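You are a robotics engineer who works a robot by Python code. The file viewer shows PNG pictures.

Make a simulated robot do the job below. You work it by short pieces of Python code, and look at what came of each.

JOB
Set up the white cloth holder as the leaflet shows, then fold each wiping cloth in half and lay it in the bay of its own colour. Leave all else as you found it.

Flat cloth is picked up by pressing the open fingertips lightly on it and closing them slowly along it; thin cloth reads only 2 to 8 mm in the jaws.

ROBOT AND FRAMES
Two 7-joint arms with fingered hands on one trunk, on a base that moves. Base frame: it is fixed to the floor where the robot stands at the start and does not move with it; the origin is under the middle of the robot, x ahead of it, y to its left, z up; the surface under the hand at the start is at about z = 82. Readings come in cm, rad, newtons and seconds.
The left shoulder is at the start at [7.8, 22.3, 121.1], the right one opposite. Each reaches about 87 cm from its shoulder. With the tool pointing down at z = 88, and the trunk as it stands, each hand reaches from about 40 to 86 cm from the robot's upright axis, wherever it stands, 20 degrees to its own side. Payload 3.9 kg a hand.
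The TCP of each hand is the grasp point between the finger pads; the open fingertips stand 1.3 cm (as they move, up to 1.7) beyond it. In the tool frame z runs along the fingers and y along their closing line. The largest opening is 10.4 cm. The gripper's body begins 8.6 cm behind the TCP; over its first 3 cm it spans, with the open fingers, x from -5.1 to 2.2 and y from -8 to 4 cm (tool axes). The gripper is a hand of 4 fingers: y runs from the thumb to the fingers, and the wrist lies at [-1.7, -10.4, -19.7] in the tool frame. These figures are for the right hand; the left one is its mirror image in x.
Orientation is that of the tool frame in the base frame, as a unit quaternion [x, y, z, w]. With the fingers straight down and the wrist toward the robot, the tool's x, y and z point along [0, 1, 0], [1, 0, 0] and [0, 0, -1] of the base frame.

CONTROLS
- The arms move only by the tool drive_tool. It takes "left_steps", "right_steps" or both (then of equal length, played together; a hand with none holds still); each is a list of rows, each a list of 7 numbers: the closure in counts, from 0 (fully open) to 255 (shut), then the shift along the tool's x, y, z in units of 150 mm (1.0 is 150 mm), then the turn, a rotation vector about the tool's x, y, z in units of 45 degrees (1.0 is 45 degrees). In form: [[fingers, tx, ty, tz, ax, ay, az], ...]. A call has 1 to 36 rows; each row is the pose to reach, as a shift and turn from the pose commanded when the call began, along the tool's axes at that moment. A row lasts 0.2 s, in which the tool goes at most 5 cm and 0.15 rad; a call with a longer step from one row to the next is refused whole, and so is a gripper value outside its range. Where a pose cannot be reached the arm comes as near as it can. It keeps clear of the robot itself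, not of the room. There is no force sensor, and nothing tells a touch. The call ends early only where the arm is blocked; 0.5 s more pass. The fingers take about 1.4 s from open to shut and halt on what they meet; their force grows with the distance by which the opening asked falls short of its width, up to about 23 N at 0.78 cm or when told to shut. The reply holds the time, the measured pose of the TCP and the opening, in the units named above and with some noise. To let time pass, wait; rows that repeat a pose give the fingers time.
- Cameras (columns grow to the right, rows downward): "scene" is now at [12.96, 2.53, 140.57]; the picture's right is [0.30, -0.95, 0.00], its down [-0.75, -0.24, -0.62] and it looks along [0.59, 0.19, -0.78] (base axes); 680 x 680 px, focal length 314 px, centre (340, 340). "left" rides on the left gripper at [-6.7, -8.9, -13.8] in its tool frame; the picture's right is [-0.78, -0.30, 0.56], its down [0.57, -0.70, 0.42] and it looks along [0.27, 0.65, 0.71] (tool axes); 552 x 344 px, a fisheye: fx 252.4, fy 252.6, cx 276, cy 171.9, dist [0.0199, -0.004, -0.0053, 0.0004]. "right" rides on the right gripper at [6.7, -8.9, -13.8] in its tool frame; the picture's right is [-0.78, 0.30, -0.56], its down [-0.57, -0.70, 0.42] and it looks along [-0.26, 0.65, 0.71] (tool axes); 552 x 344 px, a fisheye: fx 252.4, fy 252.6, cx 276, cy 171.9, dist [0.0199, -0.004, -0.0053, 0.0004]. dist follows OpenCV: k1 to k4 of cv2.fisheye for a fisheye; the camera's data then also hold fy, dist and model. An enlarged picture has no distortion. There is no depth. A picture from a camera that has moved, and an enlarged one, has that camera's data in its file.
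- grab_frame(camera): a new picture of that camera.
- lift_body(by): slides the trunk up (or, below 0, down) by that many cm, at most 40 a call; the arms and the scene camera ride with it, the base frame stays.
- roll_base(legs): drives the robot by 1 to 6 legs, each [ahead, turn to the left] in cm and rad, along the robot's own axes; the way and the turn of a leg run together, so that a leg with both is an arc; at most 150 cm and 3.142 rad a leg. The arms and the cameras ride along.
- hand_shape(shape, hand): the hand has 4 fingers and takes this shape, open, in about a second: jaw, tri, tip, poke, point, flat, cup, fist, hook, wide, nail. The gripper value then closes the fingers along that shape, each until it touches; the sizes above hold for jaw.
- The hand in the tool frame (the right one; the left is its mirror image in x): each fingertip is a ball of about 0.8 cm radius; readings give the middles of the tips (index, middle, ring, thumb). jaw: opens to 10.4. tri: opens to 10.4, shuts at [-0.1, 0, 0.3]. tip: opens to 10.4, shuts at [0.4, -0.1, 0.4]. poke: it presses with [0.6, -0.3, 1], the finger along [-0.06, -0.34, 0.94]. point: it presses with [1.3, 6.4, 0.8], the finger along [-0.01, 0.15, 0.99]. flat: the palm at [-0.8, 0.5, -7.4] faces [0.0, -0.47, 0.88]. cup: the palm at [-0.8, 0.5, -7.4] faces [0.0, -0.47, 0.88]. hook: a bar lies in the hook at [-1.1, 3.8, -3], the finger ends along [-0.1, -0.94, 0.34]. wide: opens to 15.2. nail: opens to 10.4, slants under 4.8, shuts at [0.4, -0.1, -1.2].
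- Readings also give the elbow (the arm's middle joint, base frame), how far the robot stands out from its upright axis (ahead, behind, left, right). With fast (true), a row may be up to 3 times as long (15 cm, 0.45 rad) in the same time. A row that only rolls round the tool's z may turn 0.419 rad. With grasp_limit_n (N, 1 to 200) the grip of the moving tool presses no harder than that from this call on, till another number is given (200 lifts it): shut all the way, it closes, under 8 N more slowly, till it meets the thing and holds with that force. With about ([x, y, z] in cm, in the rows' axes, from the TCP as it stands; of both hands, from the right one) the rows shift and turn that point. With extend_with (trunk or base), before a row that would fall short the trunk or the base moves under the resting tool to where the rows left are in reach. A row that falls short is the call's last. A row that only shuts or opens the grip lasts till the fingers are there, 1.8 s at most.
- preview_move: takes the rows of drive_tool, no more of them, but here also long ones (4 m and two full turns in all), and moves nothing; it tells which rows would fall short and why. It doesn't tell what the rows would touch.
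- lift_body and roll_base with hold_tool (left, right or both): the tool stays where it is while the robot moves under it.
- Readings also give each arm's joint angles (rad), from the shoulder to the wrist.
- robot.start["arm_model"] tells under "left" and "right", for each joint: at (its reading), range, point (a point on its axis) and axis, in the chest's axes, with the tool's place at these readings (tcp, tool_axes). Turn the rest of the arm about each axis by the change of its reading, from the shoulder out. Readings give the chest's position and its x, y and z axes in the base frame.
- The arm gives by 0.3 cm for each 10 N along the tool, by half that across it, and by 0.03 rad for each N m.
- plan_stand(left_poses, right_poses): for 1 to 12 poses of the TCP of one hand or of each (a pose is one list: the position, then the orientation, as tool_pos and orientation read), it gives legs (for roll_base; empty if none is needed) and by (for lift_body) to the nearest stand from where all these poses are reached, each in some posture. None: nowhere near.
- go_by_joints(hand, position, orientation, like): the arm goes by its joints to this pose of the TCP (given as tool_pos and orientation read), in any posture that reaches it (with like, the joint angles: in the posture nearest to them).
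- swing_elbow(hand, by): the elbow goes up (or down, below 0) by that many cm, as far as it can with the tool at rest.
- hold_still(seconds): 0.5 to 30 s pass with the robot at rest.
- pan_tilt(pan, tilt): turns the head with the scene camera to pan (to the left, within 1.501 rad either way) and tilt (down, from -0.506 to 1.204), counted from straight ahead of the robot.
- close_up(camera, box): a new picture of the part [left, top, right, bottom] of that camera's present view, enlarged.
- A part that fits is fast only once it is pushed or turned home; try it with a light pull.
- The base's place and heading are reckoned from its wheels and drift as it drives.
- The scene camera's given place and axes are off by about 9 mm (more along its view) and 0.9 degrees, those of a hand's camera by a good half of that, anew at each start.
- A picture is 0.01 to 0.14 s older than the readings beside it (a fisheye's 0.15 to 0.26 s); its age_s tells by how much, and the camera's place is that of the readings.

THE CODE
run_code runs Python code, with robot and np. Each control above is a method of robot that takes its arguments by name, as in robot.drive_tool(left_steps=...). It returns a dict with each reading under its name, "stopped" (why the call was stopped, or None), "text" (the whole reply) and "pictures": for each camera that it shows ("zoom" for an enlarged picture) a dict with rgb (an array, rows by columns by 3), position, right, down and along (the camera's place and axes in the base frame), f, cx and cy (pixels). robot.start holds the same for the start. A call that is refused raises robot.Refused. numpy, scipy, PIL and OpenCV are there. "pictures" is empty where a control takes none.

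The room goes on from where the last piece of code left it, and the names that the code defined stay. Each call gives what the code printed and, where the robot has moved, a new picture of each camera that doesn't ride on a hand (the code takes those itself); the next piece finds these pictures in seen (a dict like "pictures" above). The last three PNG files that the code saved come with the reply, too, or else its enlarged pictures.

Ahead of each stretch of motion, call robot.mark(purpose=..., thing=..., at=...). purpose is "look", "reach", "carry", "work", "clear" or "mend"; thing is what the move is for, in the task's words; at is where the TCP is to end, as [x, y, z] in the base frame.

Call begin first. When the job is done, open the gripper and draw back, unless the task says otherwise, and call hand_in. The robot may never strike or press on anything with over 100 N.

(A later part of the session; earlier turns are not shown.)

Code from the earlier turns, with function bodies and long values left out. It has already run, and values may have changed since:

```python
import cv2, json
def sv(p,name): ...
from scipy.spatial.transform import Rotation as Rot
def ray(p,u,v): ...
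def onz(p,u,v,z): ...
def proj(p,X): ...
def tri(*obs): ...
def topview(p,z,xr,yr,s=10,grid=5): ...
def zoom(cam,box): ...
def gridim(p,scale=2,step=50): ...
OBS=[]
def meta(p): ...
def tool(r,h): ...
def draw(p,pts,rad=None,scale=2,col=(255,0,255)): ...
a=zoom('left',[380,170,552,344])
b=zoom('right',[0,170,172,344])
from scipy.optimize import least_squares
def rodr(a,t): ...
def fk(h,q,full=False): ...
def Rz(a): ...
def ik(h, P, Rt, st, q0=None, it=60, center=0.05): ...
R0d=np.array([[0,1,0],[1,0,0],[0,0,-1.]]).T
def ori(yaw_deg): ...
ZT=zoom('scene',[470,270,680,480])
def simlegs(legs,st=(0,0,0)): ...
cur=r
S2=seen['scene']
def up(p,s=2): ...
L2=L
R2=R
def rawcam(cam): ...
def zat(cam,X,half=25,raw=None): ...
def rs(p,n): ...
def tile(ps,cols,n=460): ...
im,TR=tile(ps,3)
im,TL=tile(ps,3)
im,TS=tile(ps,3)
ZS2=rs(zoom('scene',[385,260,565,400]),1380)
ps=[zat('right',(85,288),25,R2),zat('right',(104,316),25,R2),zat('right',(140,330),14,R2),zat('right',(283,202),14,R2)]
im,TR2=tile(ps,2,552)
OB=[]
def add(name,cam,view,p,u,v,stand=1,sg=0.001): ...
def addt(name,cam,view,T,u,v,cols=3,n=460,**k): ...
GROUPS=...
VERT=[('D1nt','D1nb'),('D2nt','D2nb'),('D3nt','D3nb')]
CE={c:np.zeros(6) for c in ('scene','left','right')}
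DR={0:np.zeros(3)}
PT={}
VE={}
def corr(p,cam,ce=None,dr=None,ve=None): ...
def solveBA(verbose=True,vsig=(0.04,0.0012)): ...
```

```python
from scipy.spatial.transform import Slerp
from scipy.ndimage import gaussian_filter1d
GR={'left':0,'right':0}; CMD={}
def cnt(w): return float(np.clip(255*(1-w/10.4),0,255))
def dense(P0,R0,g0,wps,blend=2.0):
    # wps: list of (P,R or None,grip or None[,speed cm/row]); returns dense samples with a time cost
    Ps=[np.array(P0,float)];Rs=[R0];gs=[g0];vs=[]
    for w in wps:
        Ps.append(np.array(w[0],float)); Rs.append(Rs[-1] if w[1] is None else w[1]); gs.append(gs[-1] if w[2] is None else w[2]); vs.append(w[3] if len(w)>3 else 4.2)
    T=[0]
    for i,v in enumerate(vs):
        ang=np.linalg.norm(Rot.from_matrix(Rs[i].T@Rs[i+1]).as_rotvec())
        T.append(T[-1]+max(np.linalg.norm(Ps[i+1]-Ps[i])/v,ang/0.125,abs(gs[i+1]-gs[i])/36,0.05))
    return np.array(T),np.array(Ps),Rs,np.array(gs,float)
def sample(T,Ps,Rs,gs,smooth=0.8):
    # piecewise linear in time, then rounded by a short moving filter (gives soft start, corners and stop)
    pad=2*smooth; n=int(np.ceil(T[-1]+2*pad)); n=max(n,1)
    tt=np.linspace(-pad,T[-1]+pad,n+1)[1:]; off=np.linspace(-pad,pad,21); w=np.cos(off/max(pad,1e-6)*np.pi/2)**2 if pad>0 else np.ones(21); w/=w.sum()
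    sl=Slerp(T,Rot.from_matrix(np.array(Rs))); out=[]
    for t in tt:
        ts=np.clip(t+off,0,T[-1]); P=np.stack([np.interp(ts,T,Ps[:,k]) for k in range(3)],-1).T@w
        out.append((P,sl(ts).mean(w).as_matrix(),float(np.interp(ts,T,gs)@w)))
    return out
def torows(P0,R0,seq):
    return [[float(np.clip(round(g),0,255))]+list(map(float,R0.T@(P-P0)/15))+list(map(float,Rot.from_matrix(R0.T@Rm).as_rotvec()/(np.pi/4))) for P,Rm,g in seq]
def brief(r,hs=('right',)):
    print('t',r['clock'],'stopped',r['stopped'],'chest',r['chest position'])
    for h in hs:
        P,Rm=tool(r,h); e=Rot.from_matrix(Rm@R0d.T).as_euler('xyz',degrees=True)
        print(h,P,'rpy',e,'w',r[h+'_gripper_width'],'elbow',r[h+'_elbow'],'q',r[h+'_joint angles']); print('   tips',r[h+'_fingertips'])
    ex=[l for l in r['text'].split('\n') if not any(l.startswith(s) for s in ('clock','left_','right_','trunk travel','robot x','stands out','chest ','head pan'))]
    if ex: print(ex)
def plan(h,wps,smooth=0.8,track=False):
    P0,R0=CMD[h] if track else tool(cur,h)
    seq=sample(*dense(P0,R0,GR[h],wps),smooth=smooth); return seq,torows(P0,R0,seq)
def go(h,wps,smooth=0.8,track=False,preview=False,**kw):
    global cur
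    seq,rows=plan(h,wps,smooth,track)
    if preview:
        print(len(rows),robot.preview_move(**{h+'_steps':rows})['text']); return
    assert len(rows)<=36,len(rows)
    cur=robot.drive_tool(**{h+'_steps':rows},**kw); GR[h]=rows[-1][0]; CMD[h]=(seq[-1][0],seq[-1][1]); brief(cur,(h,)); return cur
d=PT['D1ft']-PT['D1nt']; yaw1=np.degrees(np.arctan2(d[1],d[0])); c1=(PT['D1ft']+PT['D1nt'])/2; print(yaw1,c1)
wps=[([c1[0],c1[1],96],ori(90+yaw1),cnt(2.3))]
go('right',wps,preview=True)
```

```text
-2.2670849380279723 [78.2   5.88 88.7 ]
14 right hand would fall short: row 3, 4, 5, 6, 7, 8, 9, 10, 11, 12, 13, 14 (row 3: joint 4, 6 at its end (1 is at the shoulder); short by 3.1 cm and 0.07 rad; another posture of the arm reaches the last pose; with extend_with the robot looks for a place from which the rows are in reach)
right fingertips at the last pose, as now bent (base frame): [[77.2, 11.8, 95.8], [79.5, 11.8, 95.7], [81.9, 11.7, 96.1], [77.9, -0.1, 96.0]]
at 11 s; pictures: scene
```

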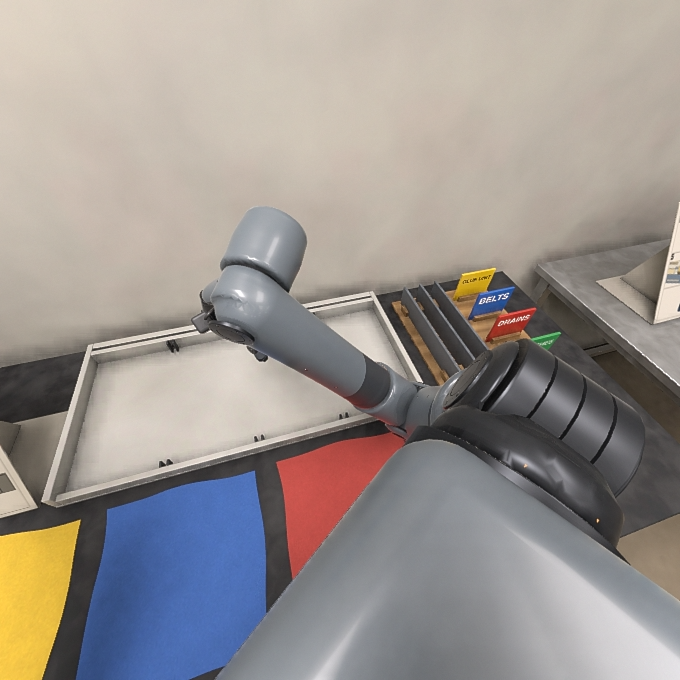

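```python
for via in [([82,42,97],ori(50),cnt(7)),([85,38,96],ori(65),cnt(6))]:
    wps=[via,([c1[0]+3,20,96],ori(80),cnt(3.5)),([c1[0],c1[1],96],ori(90+yaw1),cnt(2.3))]
    go('right',wps,preview=True)
```

```text
15 every row is in reach
right fingertips at the last pose, as now bent (base frame): [[77.2, 11.8, 95.8], [79.5, 11.8, 95.7], [81.9, 11.7, 96.1], [77.9, -0.1, 96.0]]
16 every row is in reach
right fingertips at the last pose, as now bent (base frame): [[77.2, 11.8, 95.8], [79.5, 11.8, 95.7], [81.9, 11.7, 96.1], [77.9, -0.1, 96.0]]
at 11 s; pictures: scene
```

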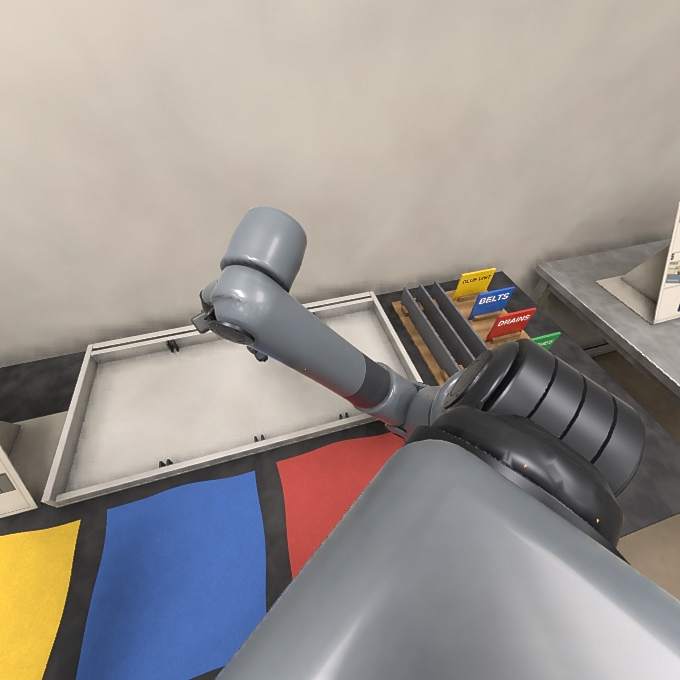

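```python
robot.mark(purpose='reach',thing='first divider',at=[float(c1[0]),float(c1[1]),86.8])
wps=[([82,42,97],ori(50),cnt(7)),([c1[0]+3,20,96],ori(80),cnt(3.5)),([c1[0],c1[1],94],ori(90+yaw1),cnt(2.3))]
go('right',wps)
R3=rawcam('right'); sv(up(R3),'a.png')
```

```text
t 14.9 stopped None chest [24.88, 41.56, 120.95]
right [78.12  5.79 94.17] rpy [-0.11 -0.   87.48] w 2.43 elbow [44.7, 0.06, 107.67] q [-0.543, 0.918, 0.866, 1.782, 1.745, -1.754, -1.271]
   tips [[0.85, 1.84, 0.35], [-1.13, 1.94, 0.38], [-3.11, 1.96, -0.03], [0.05, -1.79, 0.19]]
["right joints allow a turn about the tool's z of: [2.793, -2.094]"]
at 15 s; pictures: scene, a.png
```

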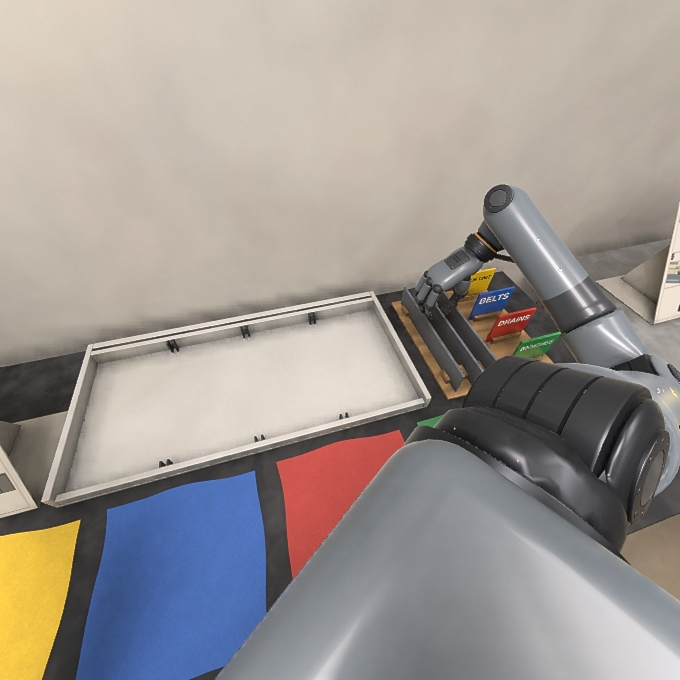

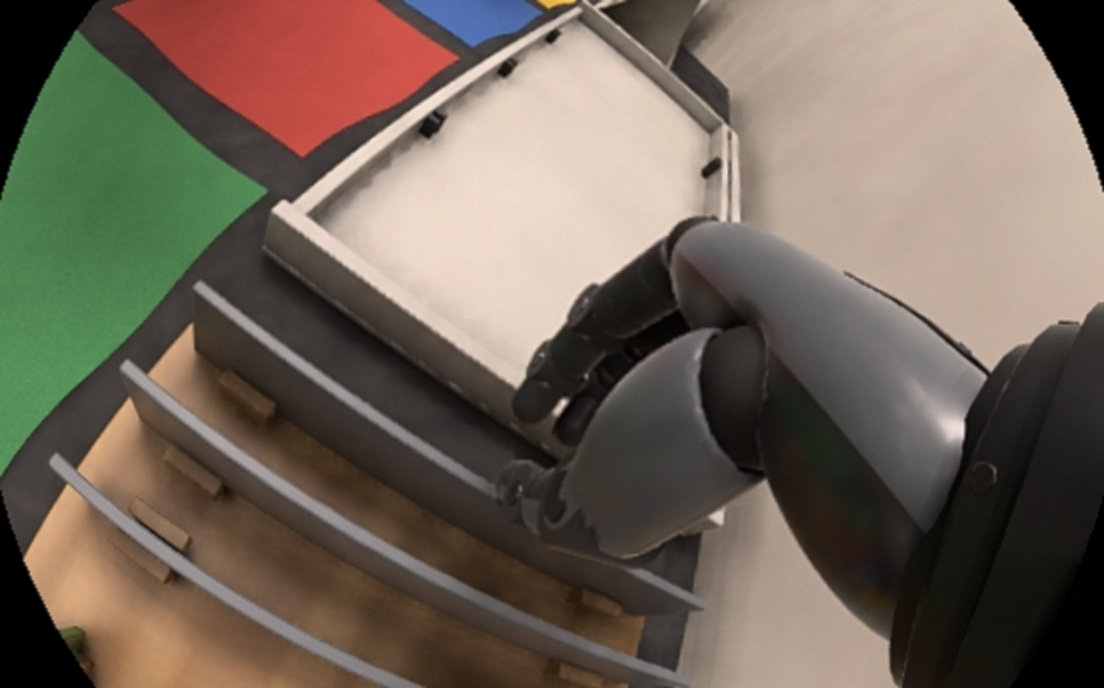

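```python
def patches(cam,pts,half=14,cols=4,n=340,ang=None,mark=True):
    raw=rawcam(cam); out=[]; ims=[]; H,W=raw['rgb'].shape[:2]
    for i,(nm,X) in enumerate(pts):
        uv=proj(corr(raw,cam),X)[0]
        z=zat(cam,tuple(uv),max(half,14),raw); zc=corr(z,cam); u,v=proj(zc,X)[0]
        ftile=n/2/(half/raw['f']); s=ftile/z['f']
        M=np.array([[s,0,n/2-s*u+0.5*(s-1)],[0,s,n/2-s*v+0.5*(s-1)]])
        im=cv2.warpAffine(z['rgb'],M,(n,n),flags=cv2.INTER_CUBIC)
        q=meta(z); q['f']=z['f']*s; q['cx']=(z['cx']-u)*s+n/2+n*(i%cols); q['cy']=(z['cy']-v)*s+n/2+n*(i//cols)
        if mark:
            c=n//2
            for dx,dy in ((1,0),(-1,0),(0,1),(0,-1)): cv2.line(im,(c+dx*22,c+dy*22),(c+dx*40,c+dy*40),(255,0,255),1)
            cv2.circle(im,(c,c),1,(255,0,255),-1)
        cv2.putText(im,'%s (%d,%d)'%(nm,n//2+n*(i%cols),n//2+n*(i//cols)),(4,16),0,0.55,(0,255,255),2)
        ims.append(im); out.append((nm,q))
    while len(ims)%cols: ims.append(np.zeros((n,n,3),np.uint8))
    return np.vstack([np.hstack(ims[i:i+cols]) for i in range(0,len(ims),cols)]),dict(out)
def named(ns): return [(n,PT[n]) for n in ns]
PT_g={'c_rFR':onz(corr(seen['scene'],'scene'),400,430,82.22),'c_gFL':onz(corr(R3,'right'),134,95,82.22)}
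im,TA1=patches('right',named(['D1nt','D2nt','D3nt','D1ft','D2ft','D1nb','cBL','c_rFL','c_bFR','F2R','F1R','B1R','wFL'])+list(PT_g.items())); sv(im,'a.png')
S3=seen['scene']
g={'B2L':PT['B2L'],'B3L':PT['B2L']+(PT['B2L']-PT['B1L']),'F3L':PT['F2L']+(PT['F2L']-PT['F1L'])}
im,TB1=patches('scene',named(['D1nt','D2nt','D1nb','GL'])+list(g.items())+[('c_rFR',PT_g['c_rFR'])],half=12); sv(im,'b.png')
z=zoom('scene',[400,240,490,330]); P,Rm=tool(cur,'right'); sv(draw(corr(z,'scene'),[P+Rm@np.array(t) for t in cur['right_fingertips']],0.8),'c.png')
```

```text
at 15 s; pictures: a.png, b.png, c.png
```

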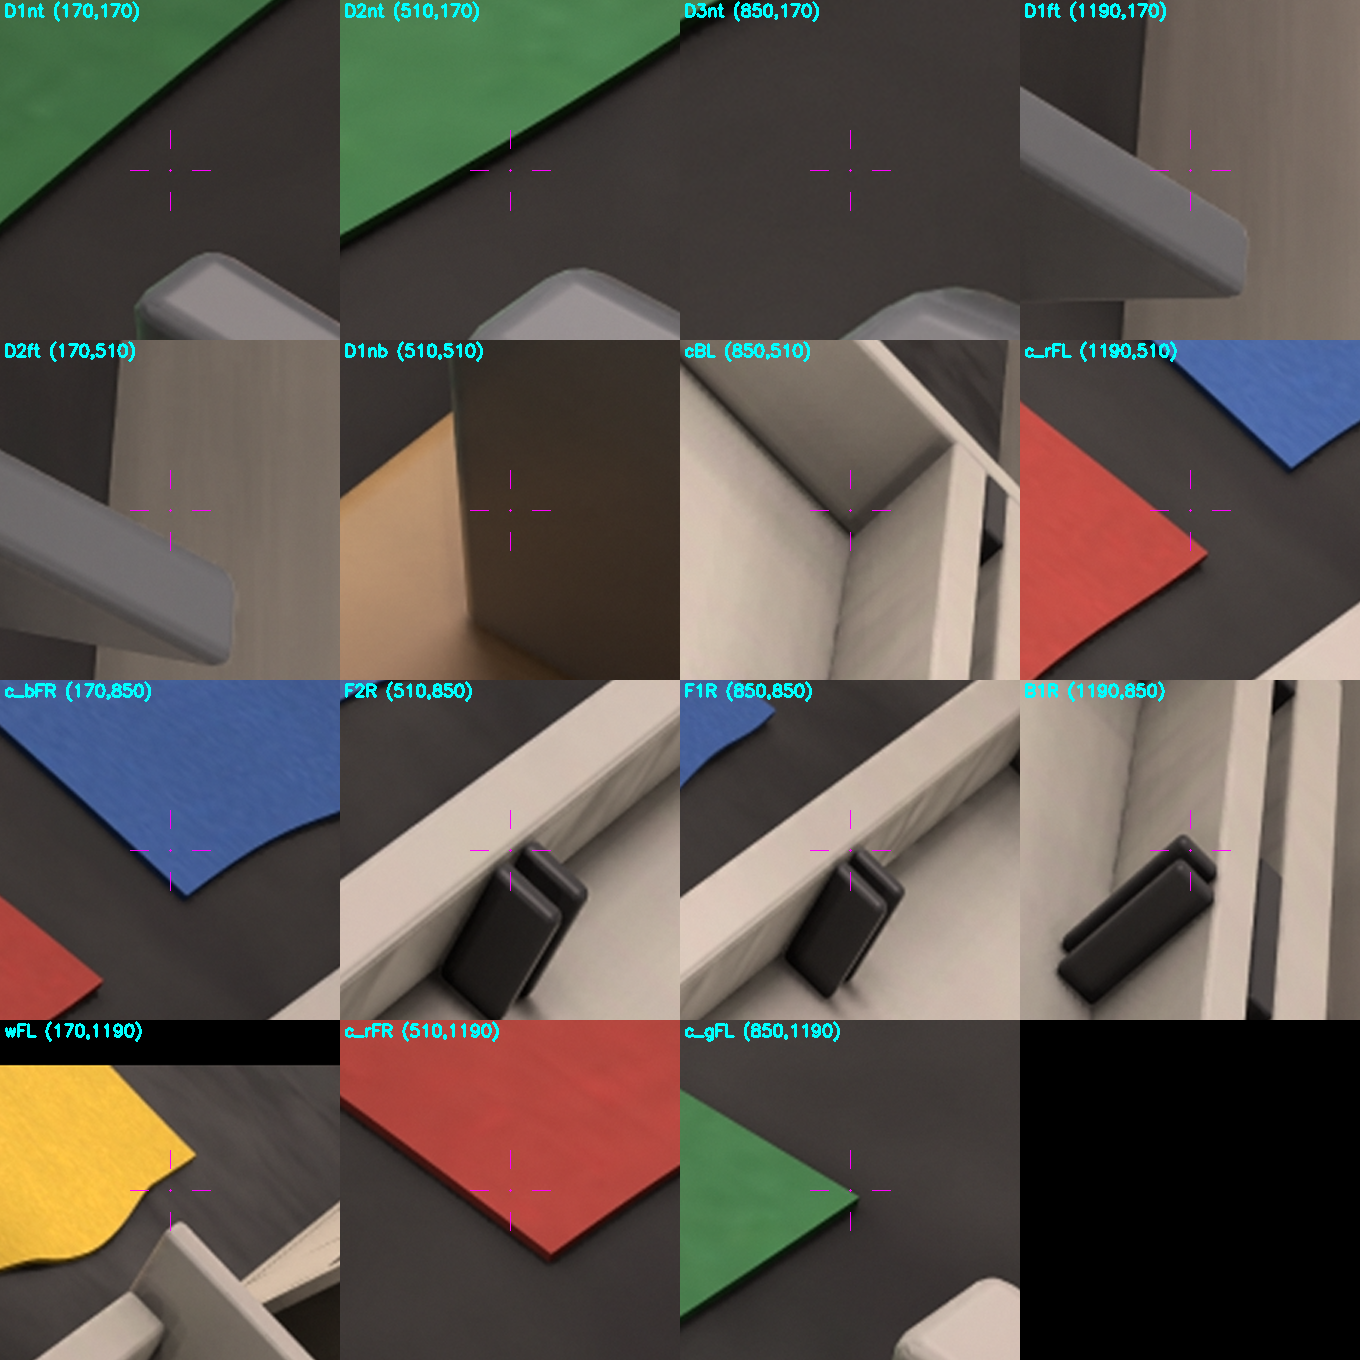

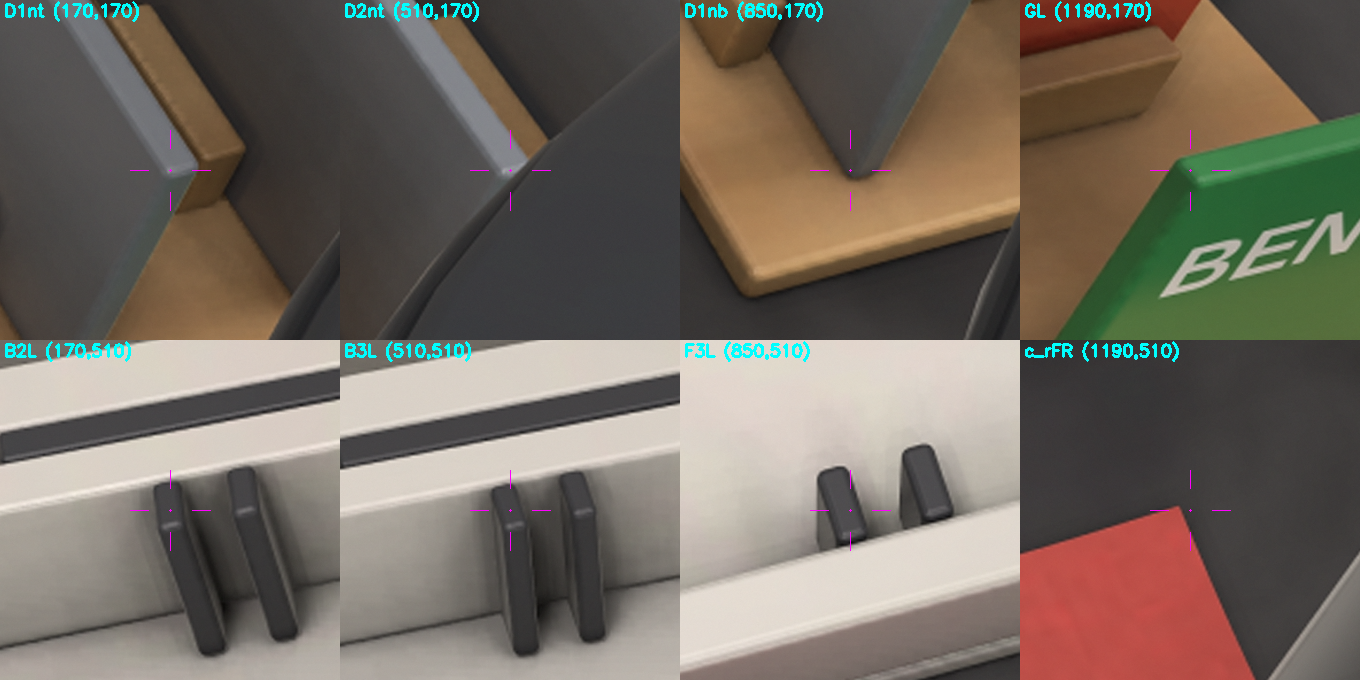

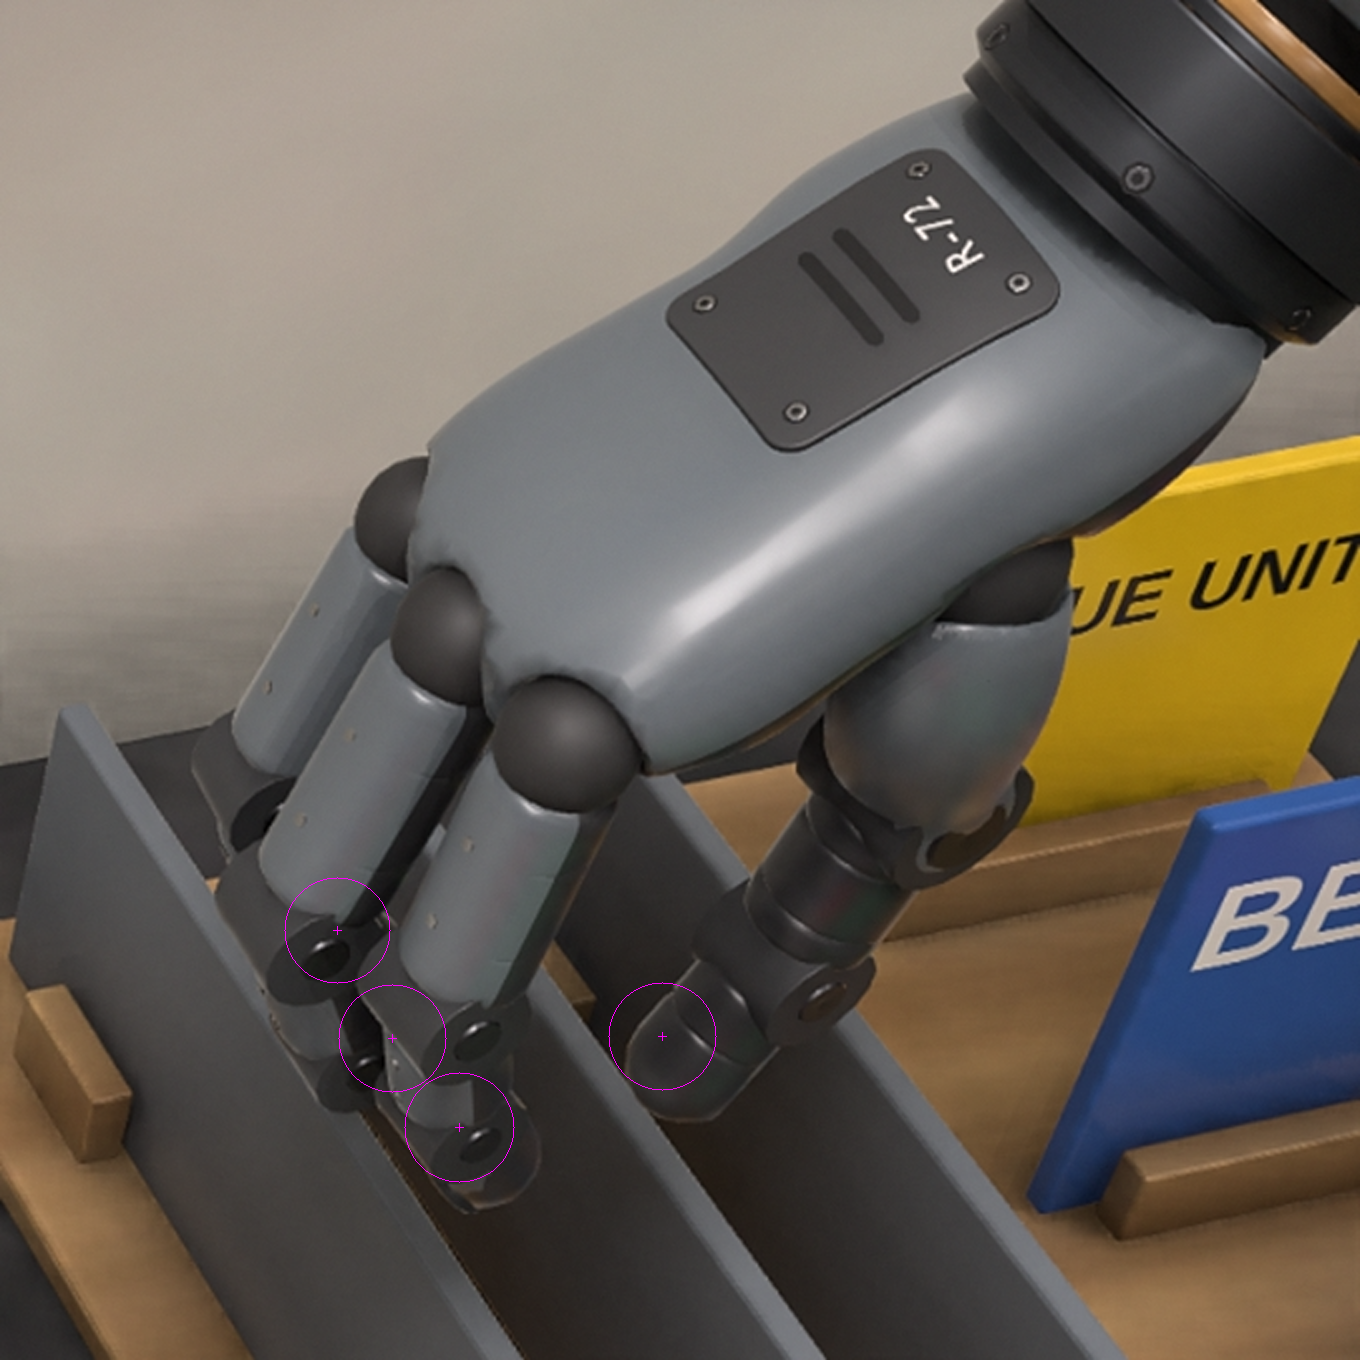

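```python
def addp(cam,view,T,d,sg=0.0012):
    for k,uv in d.items():
        nm,t=(k,k) if isinstance(k,str) else k
        add(nm,cam,view,T[t],*uv,sg=sg)
addp('right','right2',TA1,{'D1nt':(175,275),'D1ft':(1245,260),'D2ft':(233,618),'cBL':(851,536),'c_rFL':(1208,552),'c_bFR':(187,894),'F2R':(528,890),('F2L','F2R'):(556,869),'F1R':(862,884),('F1L','F1R'):(879,868),'B1R':(1196,880),'wFL':(177,1222),'c_rFR':(551,1254)})
addp('scene','scene2',TB1,{'D1nt':(181,173),'D1nb':(859,178),'GL':(1188,171),'B2L':(170,505),('B2R','B2L'):(243,490),'B3L':(509,505),('B3R','B3L'):(577,492),'F3L':(842,501),('F3R','F3L'):(927,479),'c_rFR':(1180,506)},sg=0.001)
addt('B3R','right','right1',TR,234,1124); addt('F3L','scene','scene1',TS,199,1143); addt('F3R','scene','scene1',TS,262,1126)
GROUPS[0].append('c_rFR'); GROUPS[4]+=['B3L','B3R']; GROUPS[5]+=['F3L','F3R']
PT['B3L']=g['B3L']; PT['B3R']=g['B3L']-[0,1.25,0]; PT['F3L']=g['F3L']; PT['F3R']=g['F3L']-[0,1.25,0]
solveBA()
im,TA2=patches('right',named(['D1nt','D2nt','D3nt','D1ft','D2ft','D1nb','F3R','bFL'])); sv(im,'a.png')
```

```text
scene [-0.56 -0.15 -1.26] [-0.29  0.06 -0.52] +- [0.12 0.19 0.19] [0.11 0.1  0.08]
left [ 0.02 -0.04 -0.23] [-0.1  -0.82 -0.43] +- [0.15 0.14 0.19] [0.13 0.14 0.11]
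right [0.24 0.32 0.63] [ 0.89  0.17 -0.39] +- [0.15 0.12 0.18] [0.08 0.1  0.09]
drift {0: (array([-0.96, -0.47]), np.float64(0.4258234913909072))}
rms 0.671695152457129 [('D1nb', 'left0', np.float64(1.9)), ('D1nt', 'left0', np.float64(1.7)), ('GL', 'right0', np.float64(1.6)), ('BL', 'scene1', np.float64(1.6)), ('GL', 'left0', np.float64(1.5)), ('GR', 'right0', np.float64(1.4))]
B1L [95.04 65.51 85.59] [0.13 0.11 0.27]
B1R [95.01 64.25 85.6 ] [0.12 0.1  0.26]
B2L [94.55 48.49 85.59] [0.13 0.09 0.27]
B2R [94.47 47.2  85.59] [0.13 0.08 0.27]
B3L [94.1  31.44 85.59] [0.17 0.12 0.27]
B3R [94.01 30.17 85.59] [0.13 0.1  0.27]
BL [82.47 -9.03 91.44] [0.13 0.1  0.26]
BR [ 82.08 -18.82  91.47] [0.14 0.11 0.26]
D1ft [93.52  5.3  88.49] [0.11 0.08 0.25]
D1nb [64.05  6.2  82.54] [0.09 0.09 0.26]
D1nt [63.93  6.23 88.48] [0.07 0.08 0.25]
D2ft [93.39  0.83 88.5 ] [0.11 0.08 0.25]
D2nb [63.92  1.68 82.55] [0.1  0.09 0.26]
D2nt [63.82  1.7  88.49] [0.09 0.09 0.25]
D3ft [93.2  -3.68 88.49] [0.14 0.1  0.25]
D3nb [63.78 -2.84 82.54] [0.1  0.09 0.26]
D3nt [63.72 -2.82 88.5 ] [0.1  0.09 0.25]
F1L [66.16 66.33 84.24] [0.08 0.09 0.25]
F1R [66.12 65.07 84.23] [0.08 0.09 0.25]
F2L [65.63 49.3  84.25] [0.07 0.08 0.25]
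F2R [65.59 48.05 84.25] [0.07 0.07 0.25]
F3L [65.17 32.29 84.24] [0.09 0.08 0.26]
F3R [65.14 31.04 84.24] [0.09 0.08 0.26]
GL [66.38 -8.56 91.45] [0.11 0.09 0.26]
GR [ 66.01 -18.26  91.5 ] [0.12 0.11 0.26]
RL [74.48 -8.81 91.44] [0.12 0.09 0.26]
RR [ 74.02 -18.52  91.48] [0.13 0.11 0.26]
YL [90.52 -9.27 91.45] [0.15 0.1  0.26]
YR [ 90.15 -19.02  91.48] [0.16 0.12 0.26]
bFL [62.8   8.55 82.5 ] [0.11 0.09 0.28]
bFR [ 62.04 -20.17  82.48] [0.14 0.12 0.28]
cBL [96.16 81.88 82.35] [0.15 0.15 0.27]
cBR [94.17 13.73 82.35] [0.14 0.13 0.28]
c_bFL [61.9  75.58 81.94] [0.09 0.11 0.26]
c_bFR [60.75 50.58 81.91] [0.07 0.08 0.25]
c_gNR [33.81 -5.93 81.93] [0.13 0.14 0.26]
c_rFL [61.05 46.53 81.92] [0.07 0.08 0.25]
c_rFR [59.91 21.58 81.92] [0.08 0.08 0.25]
c_yFR [61.59 79.6  81.91] [0.1  0.12 0.26]
gFR [58.97 -7.39 81.92] [0.11 0.1  0.26]
k0R [97.91 78.53 85.62] [0.16 0.14 0.27]
k1L [97.62 68.12 85.61] [0.15 0.11 0.27]
k1R [97.41 61.48 85.61] [0.15 0.1  0.27]
wFL [64.93 83.92 85.54] [0.1  0.14 0.27]
at 15 s; pictures: a.png
```

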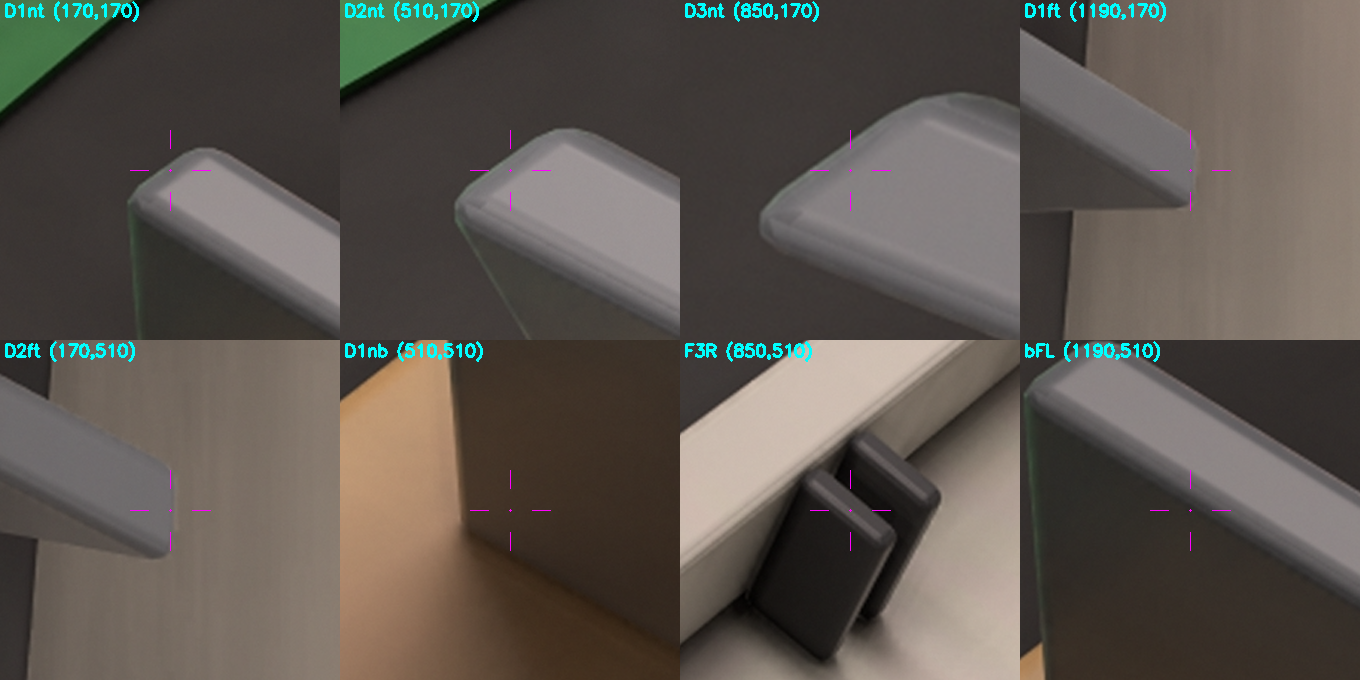

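```python
addp('right','right2',TA2,{'D2nt':(511,165),'D3nt':(851,155),'F3R':(850,504),('F3L','F3R'):(897,464)},sg=0.0015)
solveBA(False)
def ends(a,b):
    d=PT[b]-PT[a]; return (PT[a]+PT[b])/2,np.degrees(np.arctan2(d[1],d[0])),np.linalg.norm(d[:2])
c1,yaw1,ln=ends('D1nt','D1ft'); print(c1,yaw1,ln)
robot.mark(purpose='reach',thing='first divider',at=[float(c1[0]),float(c1[1]),86.6])
Rg=ori(90+yaw1)
go('right',[([c1[0],c1[1]+0.25,90.5],Rg,None,3),([c1[0],c1[1]+0.25,86.6],Rg,None,2),([c1[0],c1[1]+0.05,86.6],Rg,cnt(1.2),1),([c1[0],c1[1]+0.05,86.6],Rg,255,1)],smooth=0.6)
R4=rawcam('right'); sv(up(R4),'a.png'); sv(up(zoom('scene',[395,260,485,350])),'b.png')
```

```text
[78.72  5.76 88.49] -1.8276006473239526 29.604515225713577
t 17.8 stopped None chest [24.9, 41.55, 120.95]
right [78.66  5.79 86.72] rpy [-0.11 -0.12 88.63] w 0.77 elbow [45.27, 1.03, 105.85] q [-0.49, 0.871, 0.709, 1.674, 1.646, -1.665, -1.412]
   tips [[0.81, 0.88, 0.15], [-1.09, 1.07, 0.37], [-2.97, 0.93, -0.03], [0.04, -0.77, 0.11]]
["right joints allow a turn about the tool's z of: [5.411, -2.094]"]
at 18 s; pictures: scene, a.png, b.png
```

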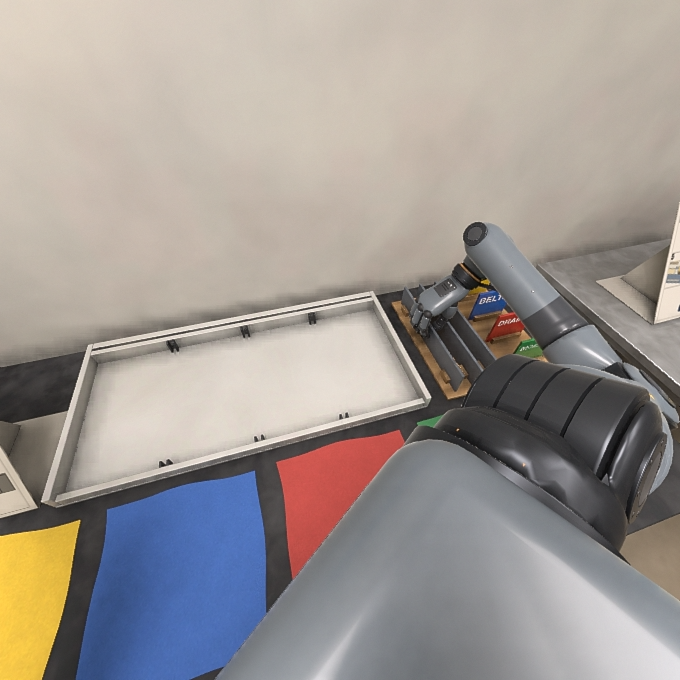

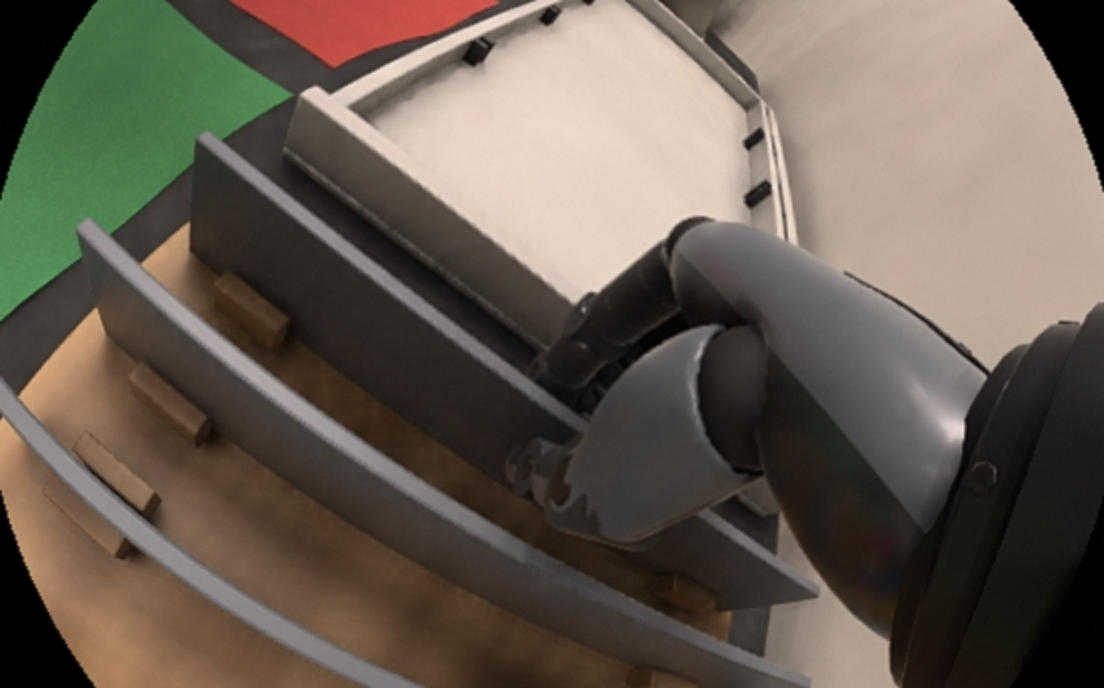

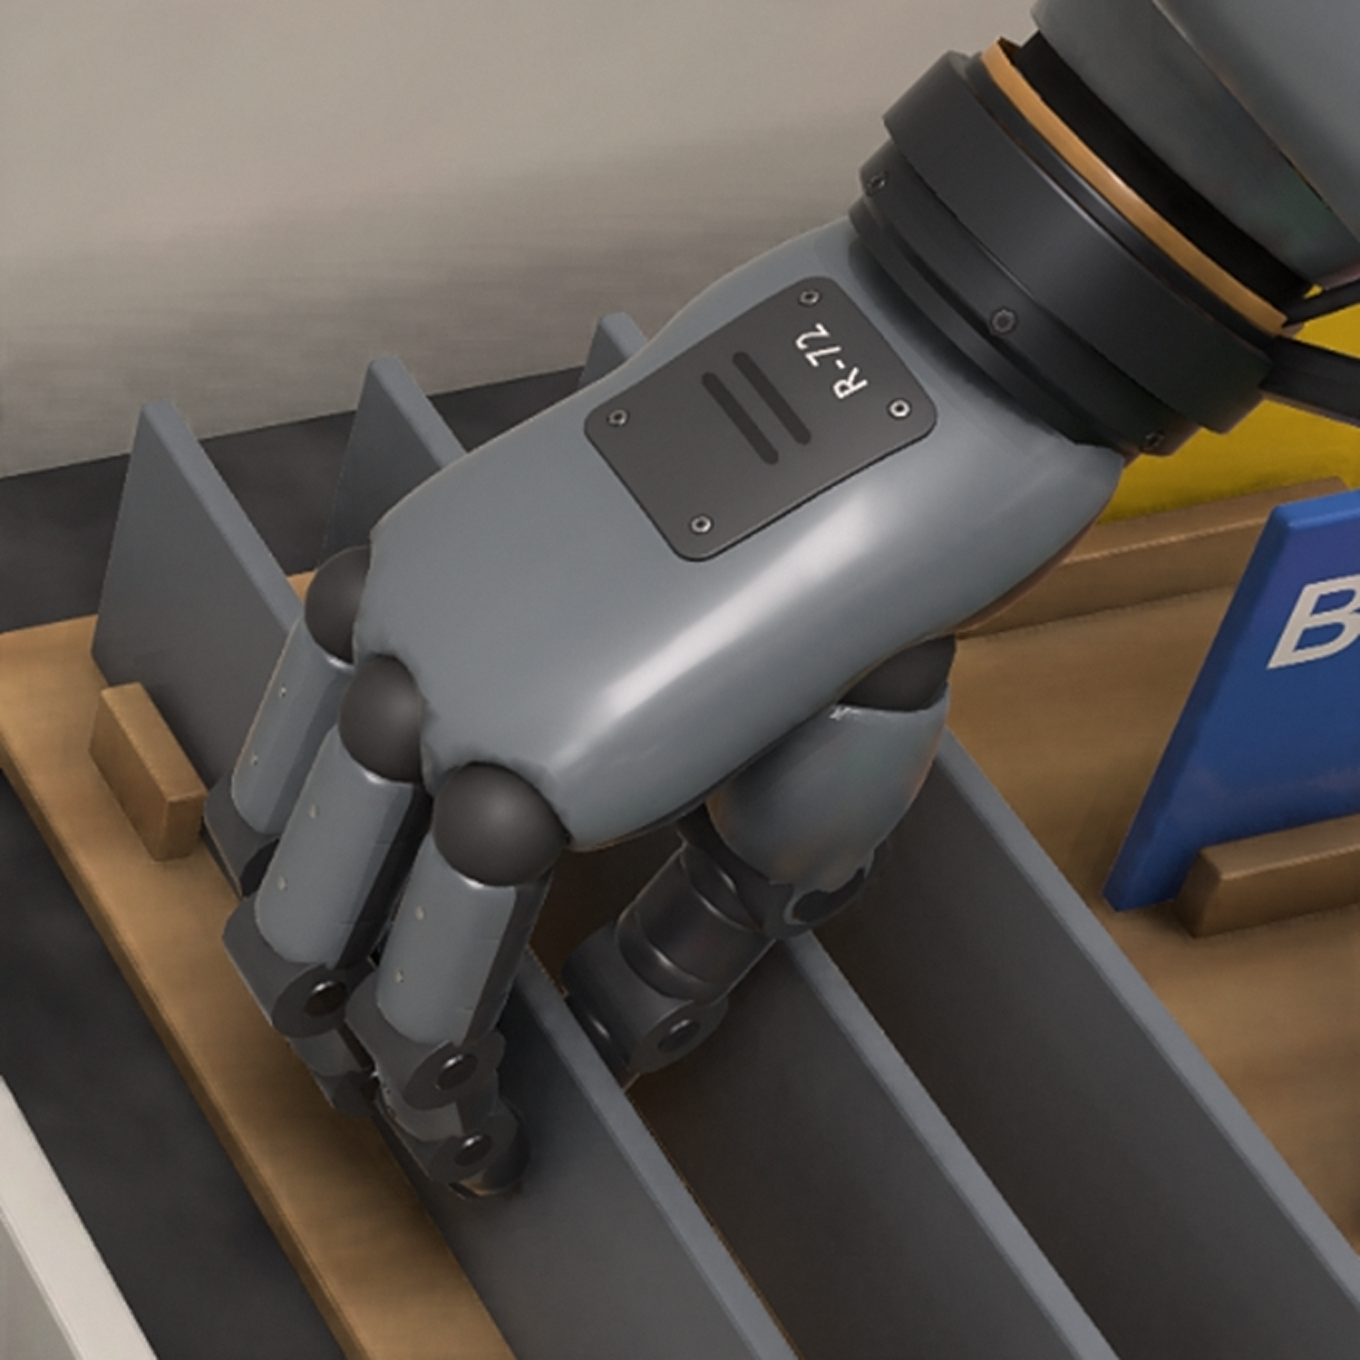

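```python
im,TA3=patches('right',named(['D1nt','D2nt','D3nt','D1ft','D2ft','F3R','B2R','c_rFR','F2R','B1R','cBL','c_rFL'])); sv(im,'a.png')
def slot(i):
    f=(PT['F%dL'%i]+PT['F%dR'%i])/2; b=(PT['B%dL'%i]+PT['B%dR'%i])/2; d=b-f
    return (f+b)/2,np.degrees(np.arctan2(d[1],d[0]))
s1,ys1=slot(1); print(s1,ys1,slot(2),slot(3))
P0=tool(cur,'right')[0]
wps=[([P0[0],P0[1],90],Rg,None,1.5),([P0[0],P0[1]+1,94],Rg,None,3),([s1[0],35,94],ori(90+ys1),None),([s1[0],s1[1]-2,94],None,None),([s1[0],s1[1],91.5],None,None,2)]
go('right',wps,preview=True)
```

```text
[80.57 65.27 84.95] -1.63619078356201 (array([80.04, 48.25, 84.95]), np.float64(-1.6544751789434535)) (array([79.57, 31.24, 84.96]), np.float64(-1.738469475192425))
22 every row is in reach
right fingertips at the last pose, as now bent (base frame): [[80.1, 66.3, 91.0], [82.0, 66.3, 90.9], [83.9, 66.2, 91.2], [80.9, 64.7, 91.1]]
at 18 s; pictures: scene, a.png
```

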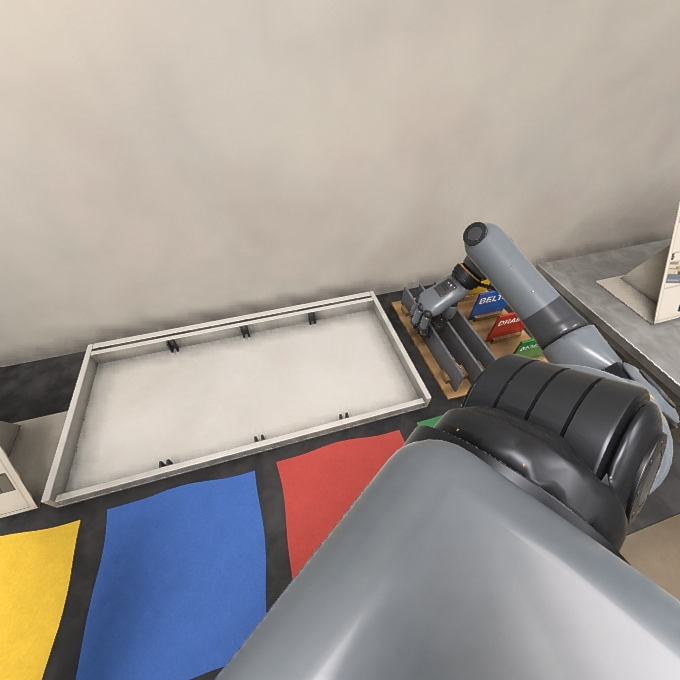

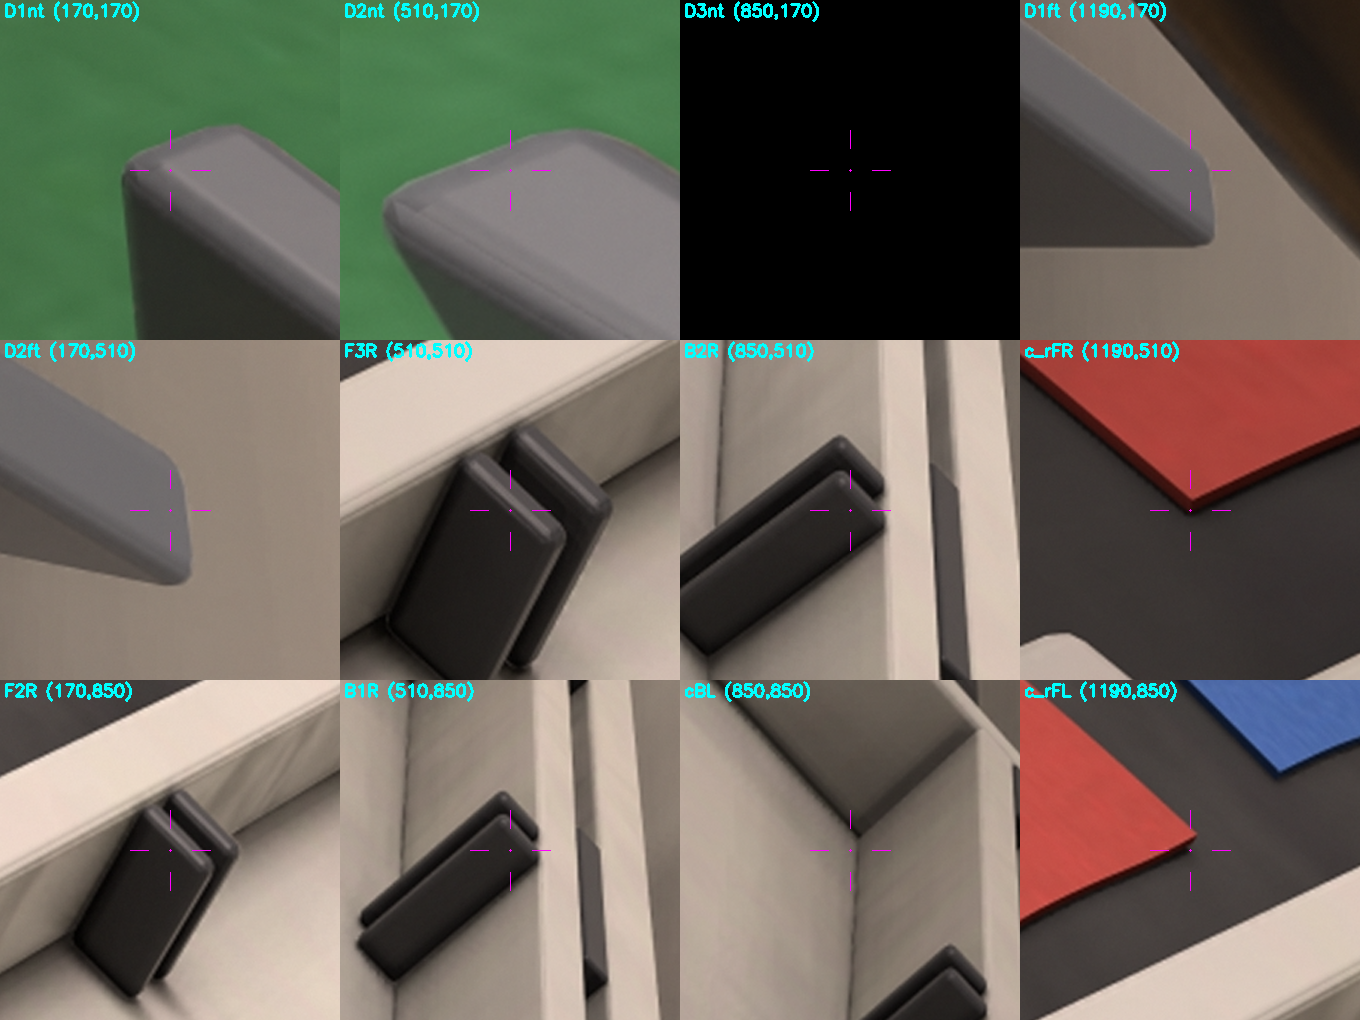

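```python
addp('right','right3',TA3,{'D2nt':(487,156),'D2ft':(187,517),'F3R':(513,495),('F3L','F3R'):(562,465),'B2R':(862,494),('B2L','B2R'):(861,460),'c_rFR':(1192,500),'F2R':(181,834),('F2L','F2R'):(205,820),'B1R':(520,832),'cBL':(859,836),'c_rFL':(1196,834),('c_bFR','c_rFL'):(1281,771)},sg=0.0012)
robot.mark(purpose='carry',thing='first divider',at=[float(s1[0]),float(s1[1]),86.4])
go('right',wps)
R5=rawcam('right'); sv(up(R5),'a.png'); sv(up(zoom('scene',[90,300,280,490])),'b.png'); sv(up(zoom('left',[380,20,552,230])),'c.png')
```

```text
t 22.6 stopped None chest [24.9, 41.56, 120.91]
right [80.89 65.38 90.99] rpy [ 0.23  0.23 88.28] w 0.59 elbow [65.79, 24.77, 103.27] q [0.632, 0.606, -0.579, 1.735, 1.023, -1.241, -0.215]
   tips [[0.82, 1.0, 0.35], [-1.05, 0.98, 0.31], [-2.91, 0.72, 0.0], [-0.01, -0.64, 0.22]]
["right joints allow a turn about the tool's z of: [2.269, -1.92]"]
at 23 s; pictures: scene, a.png, b.png, c.png
```

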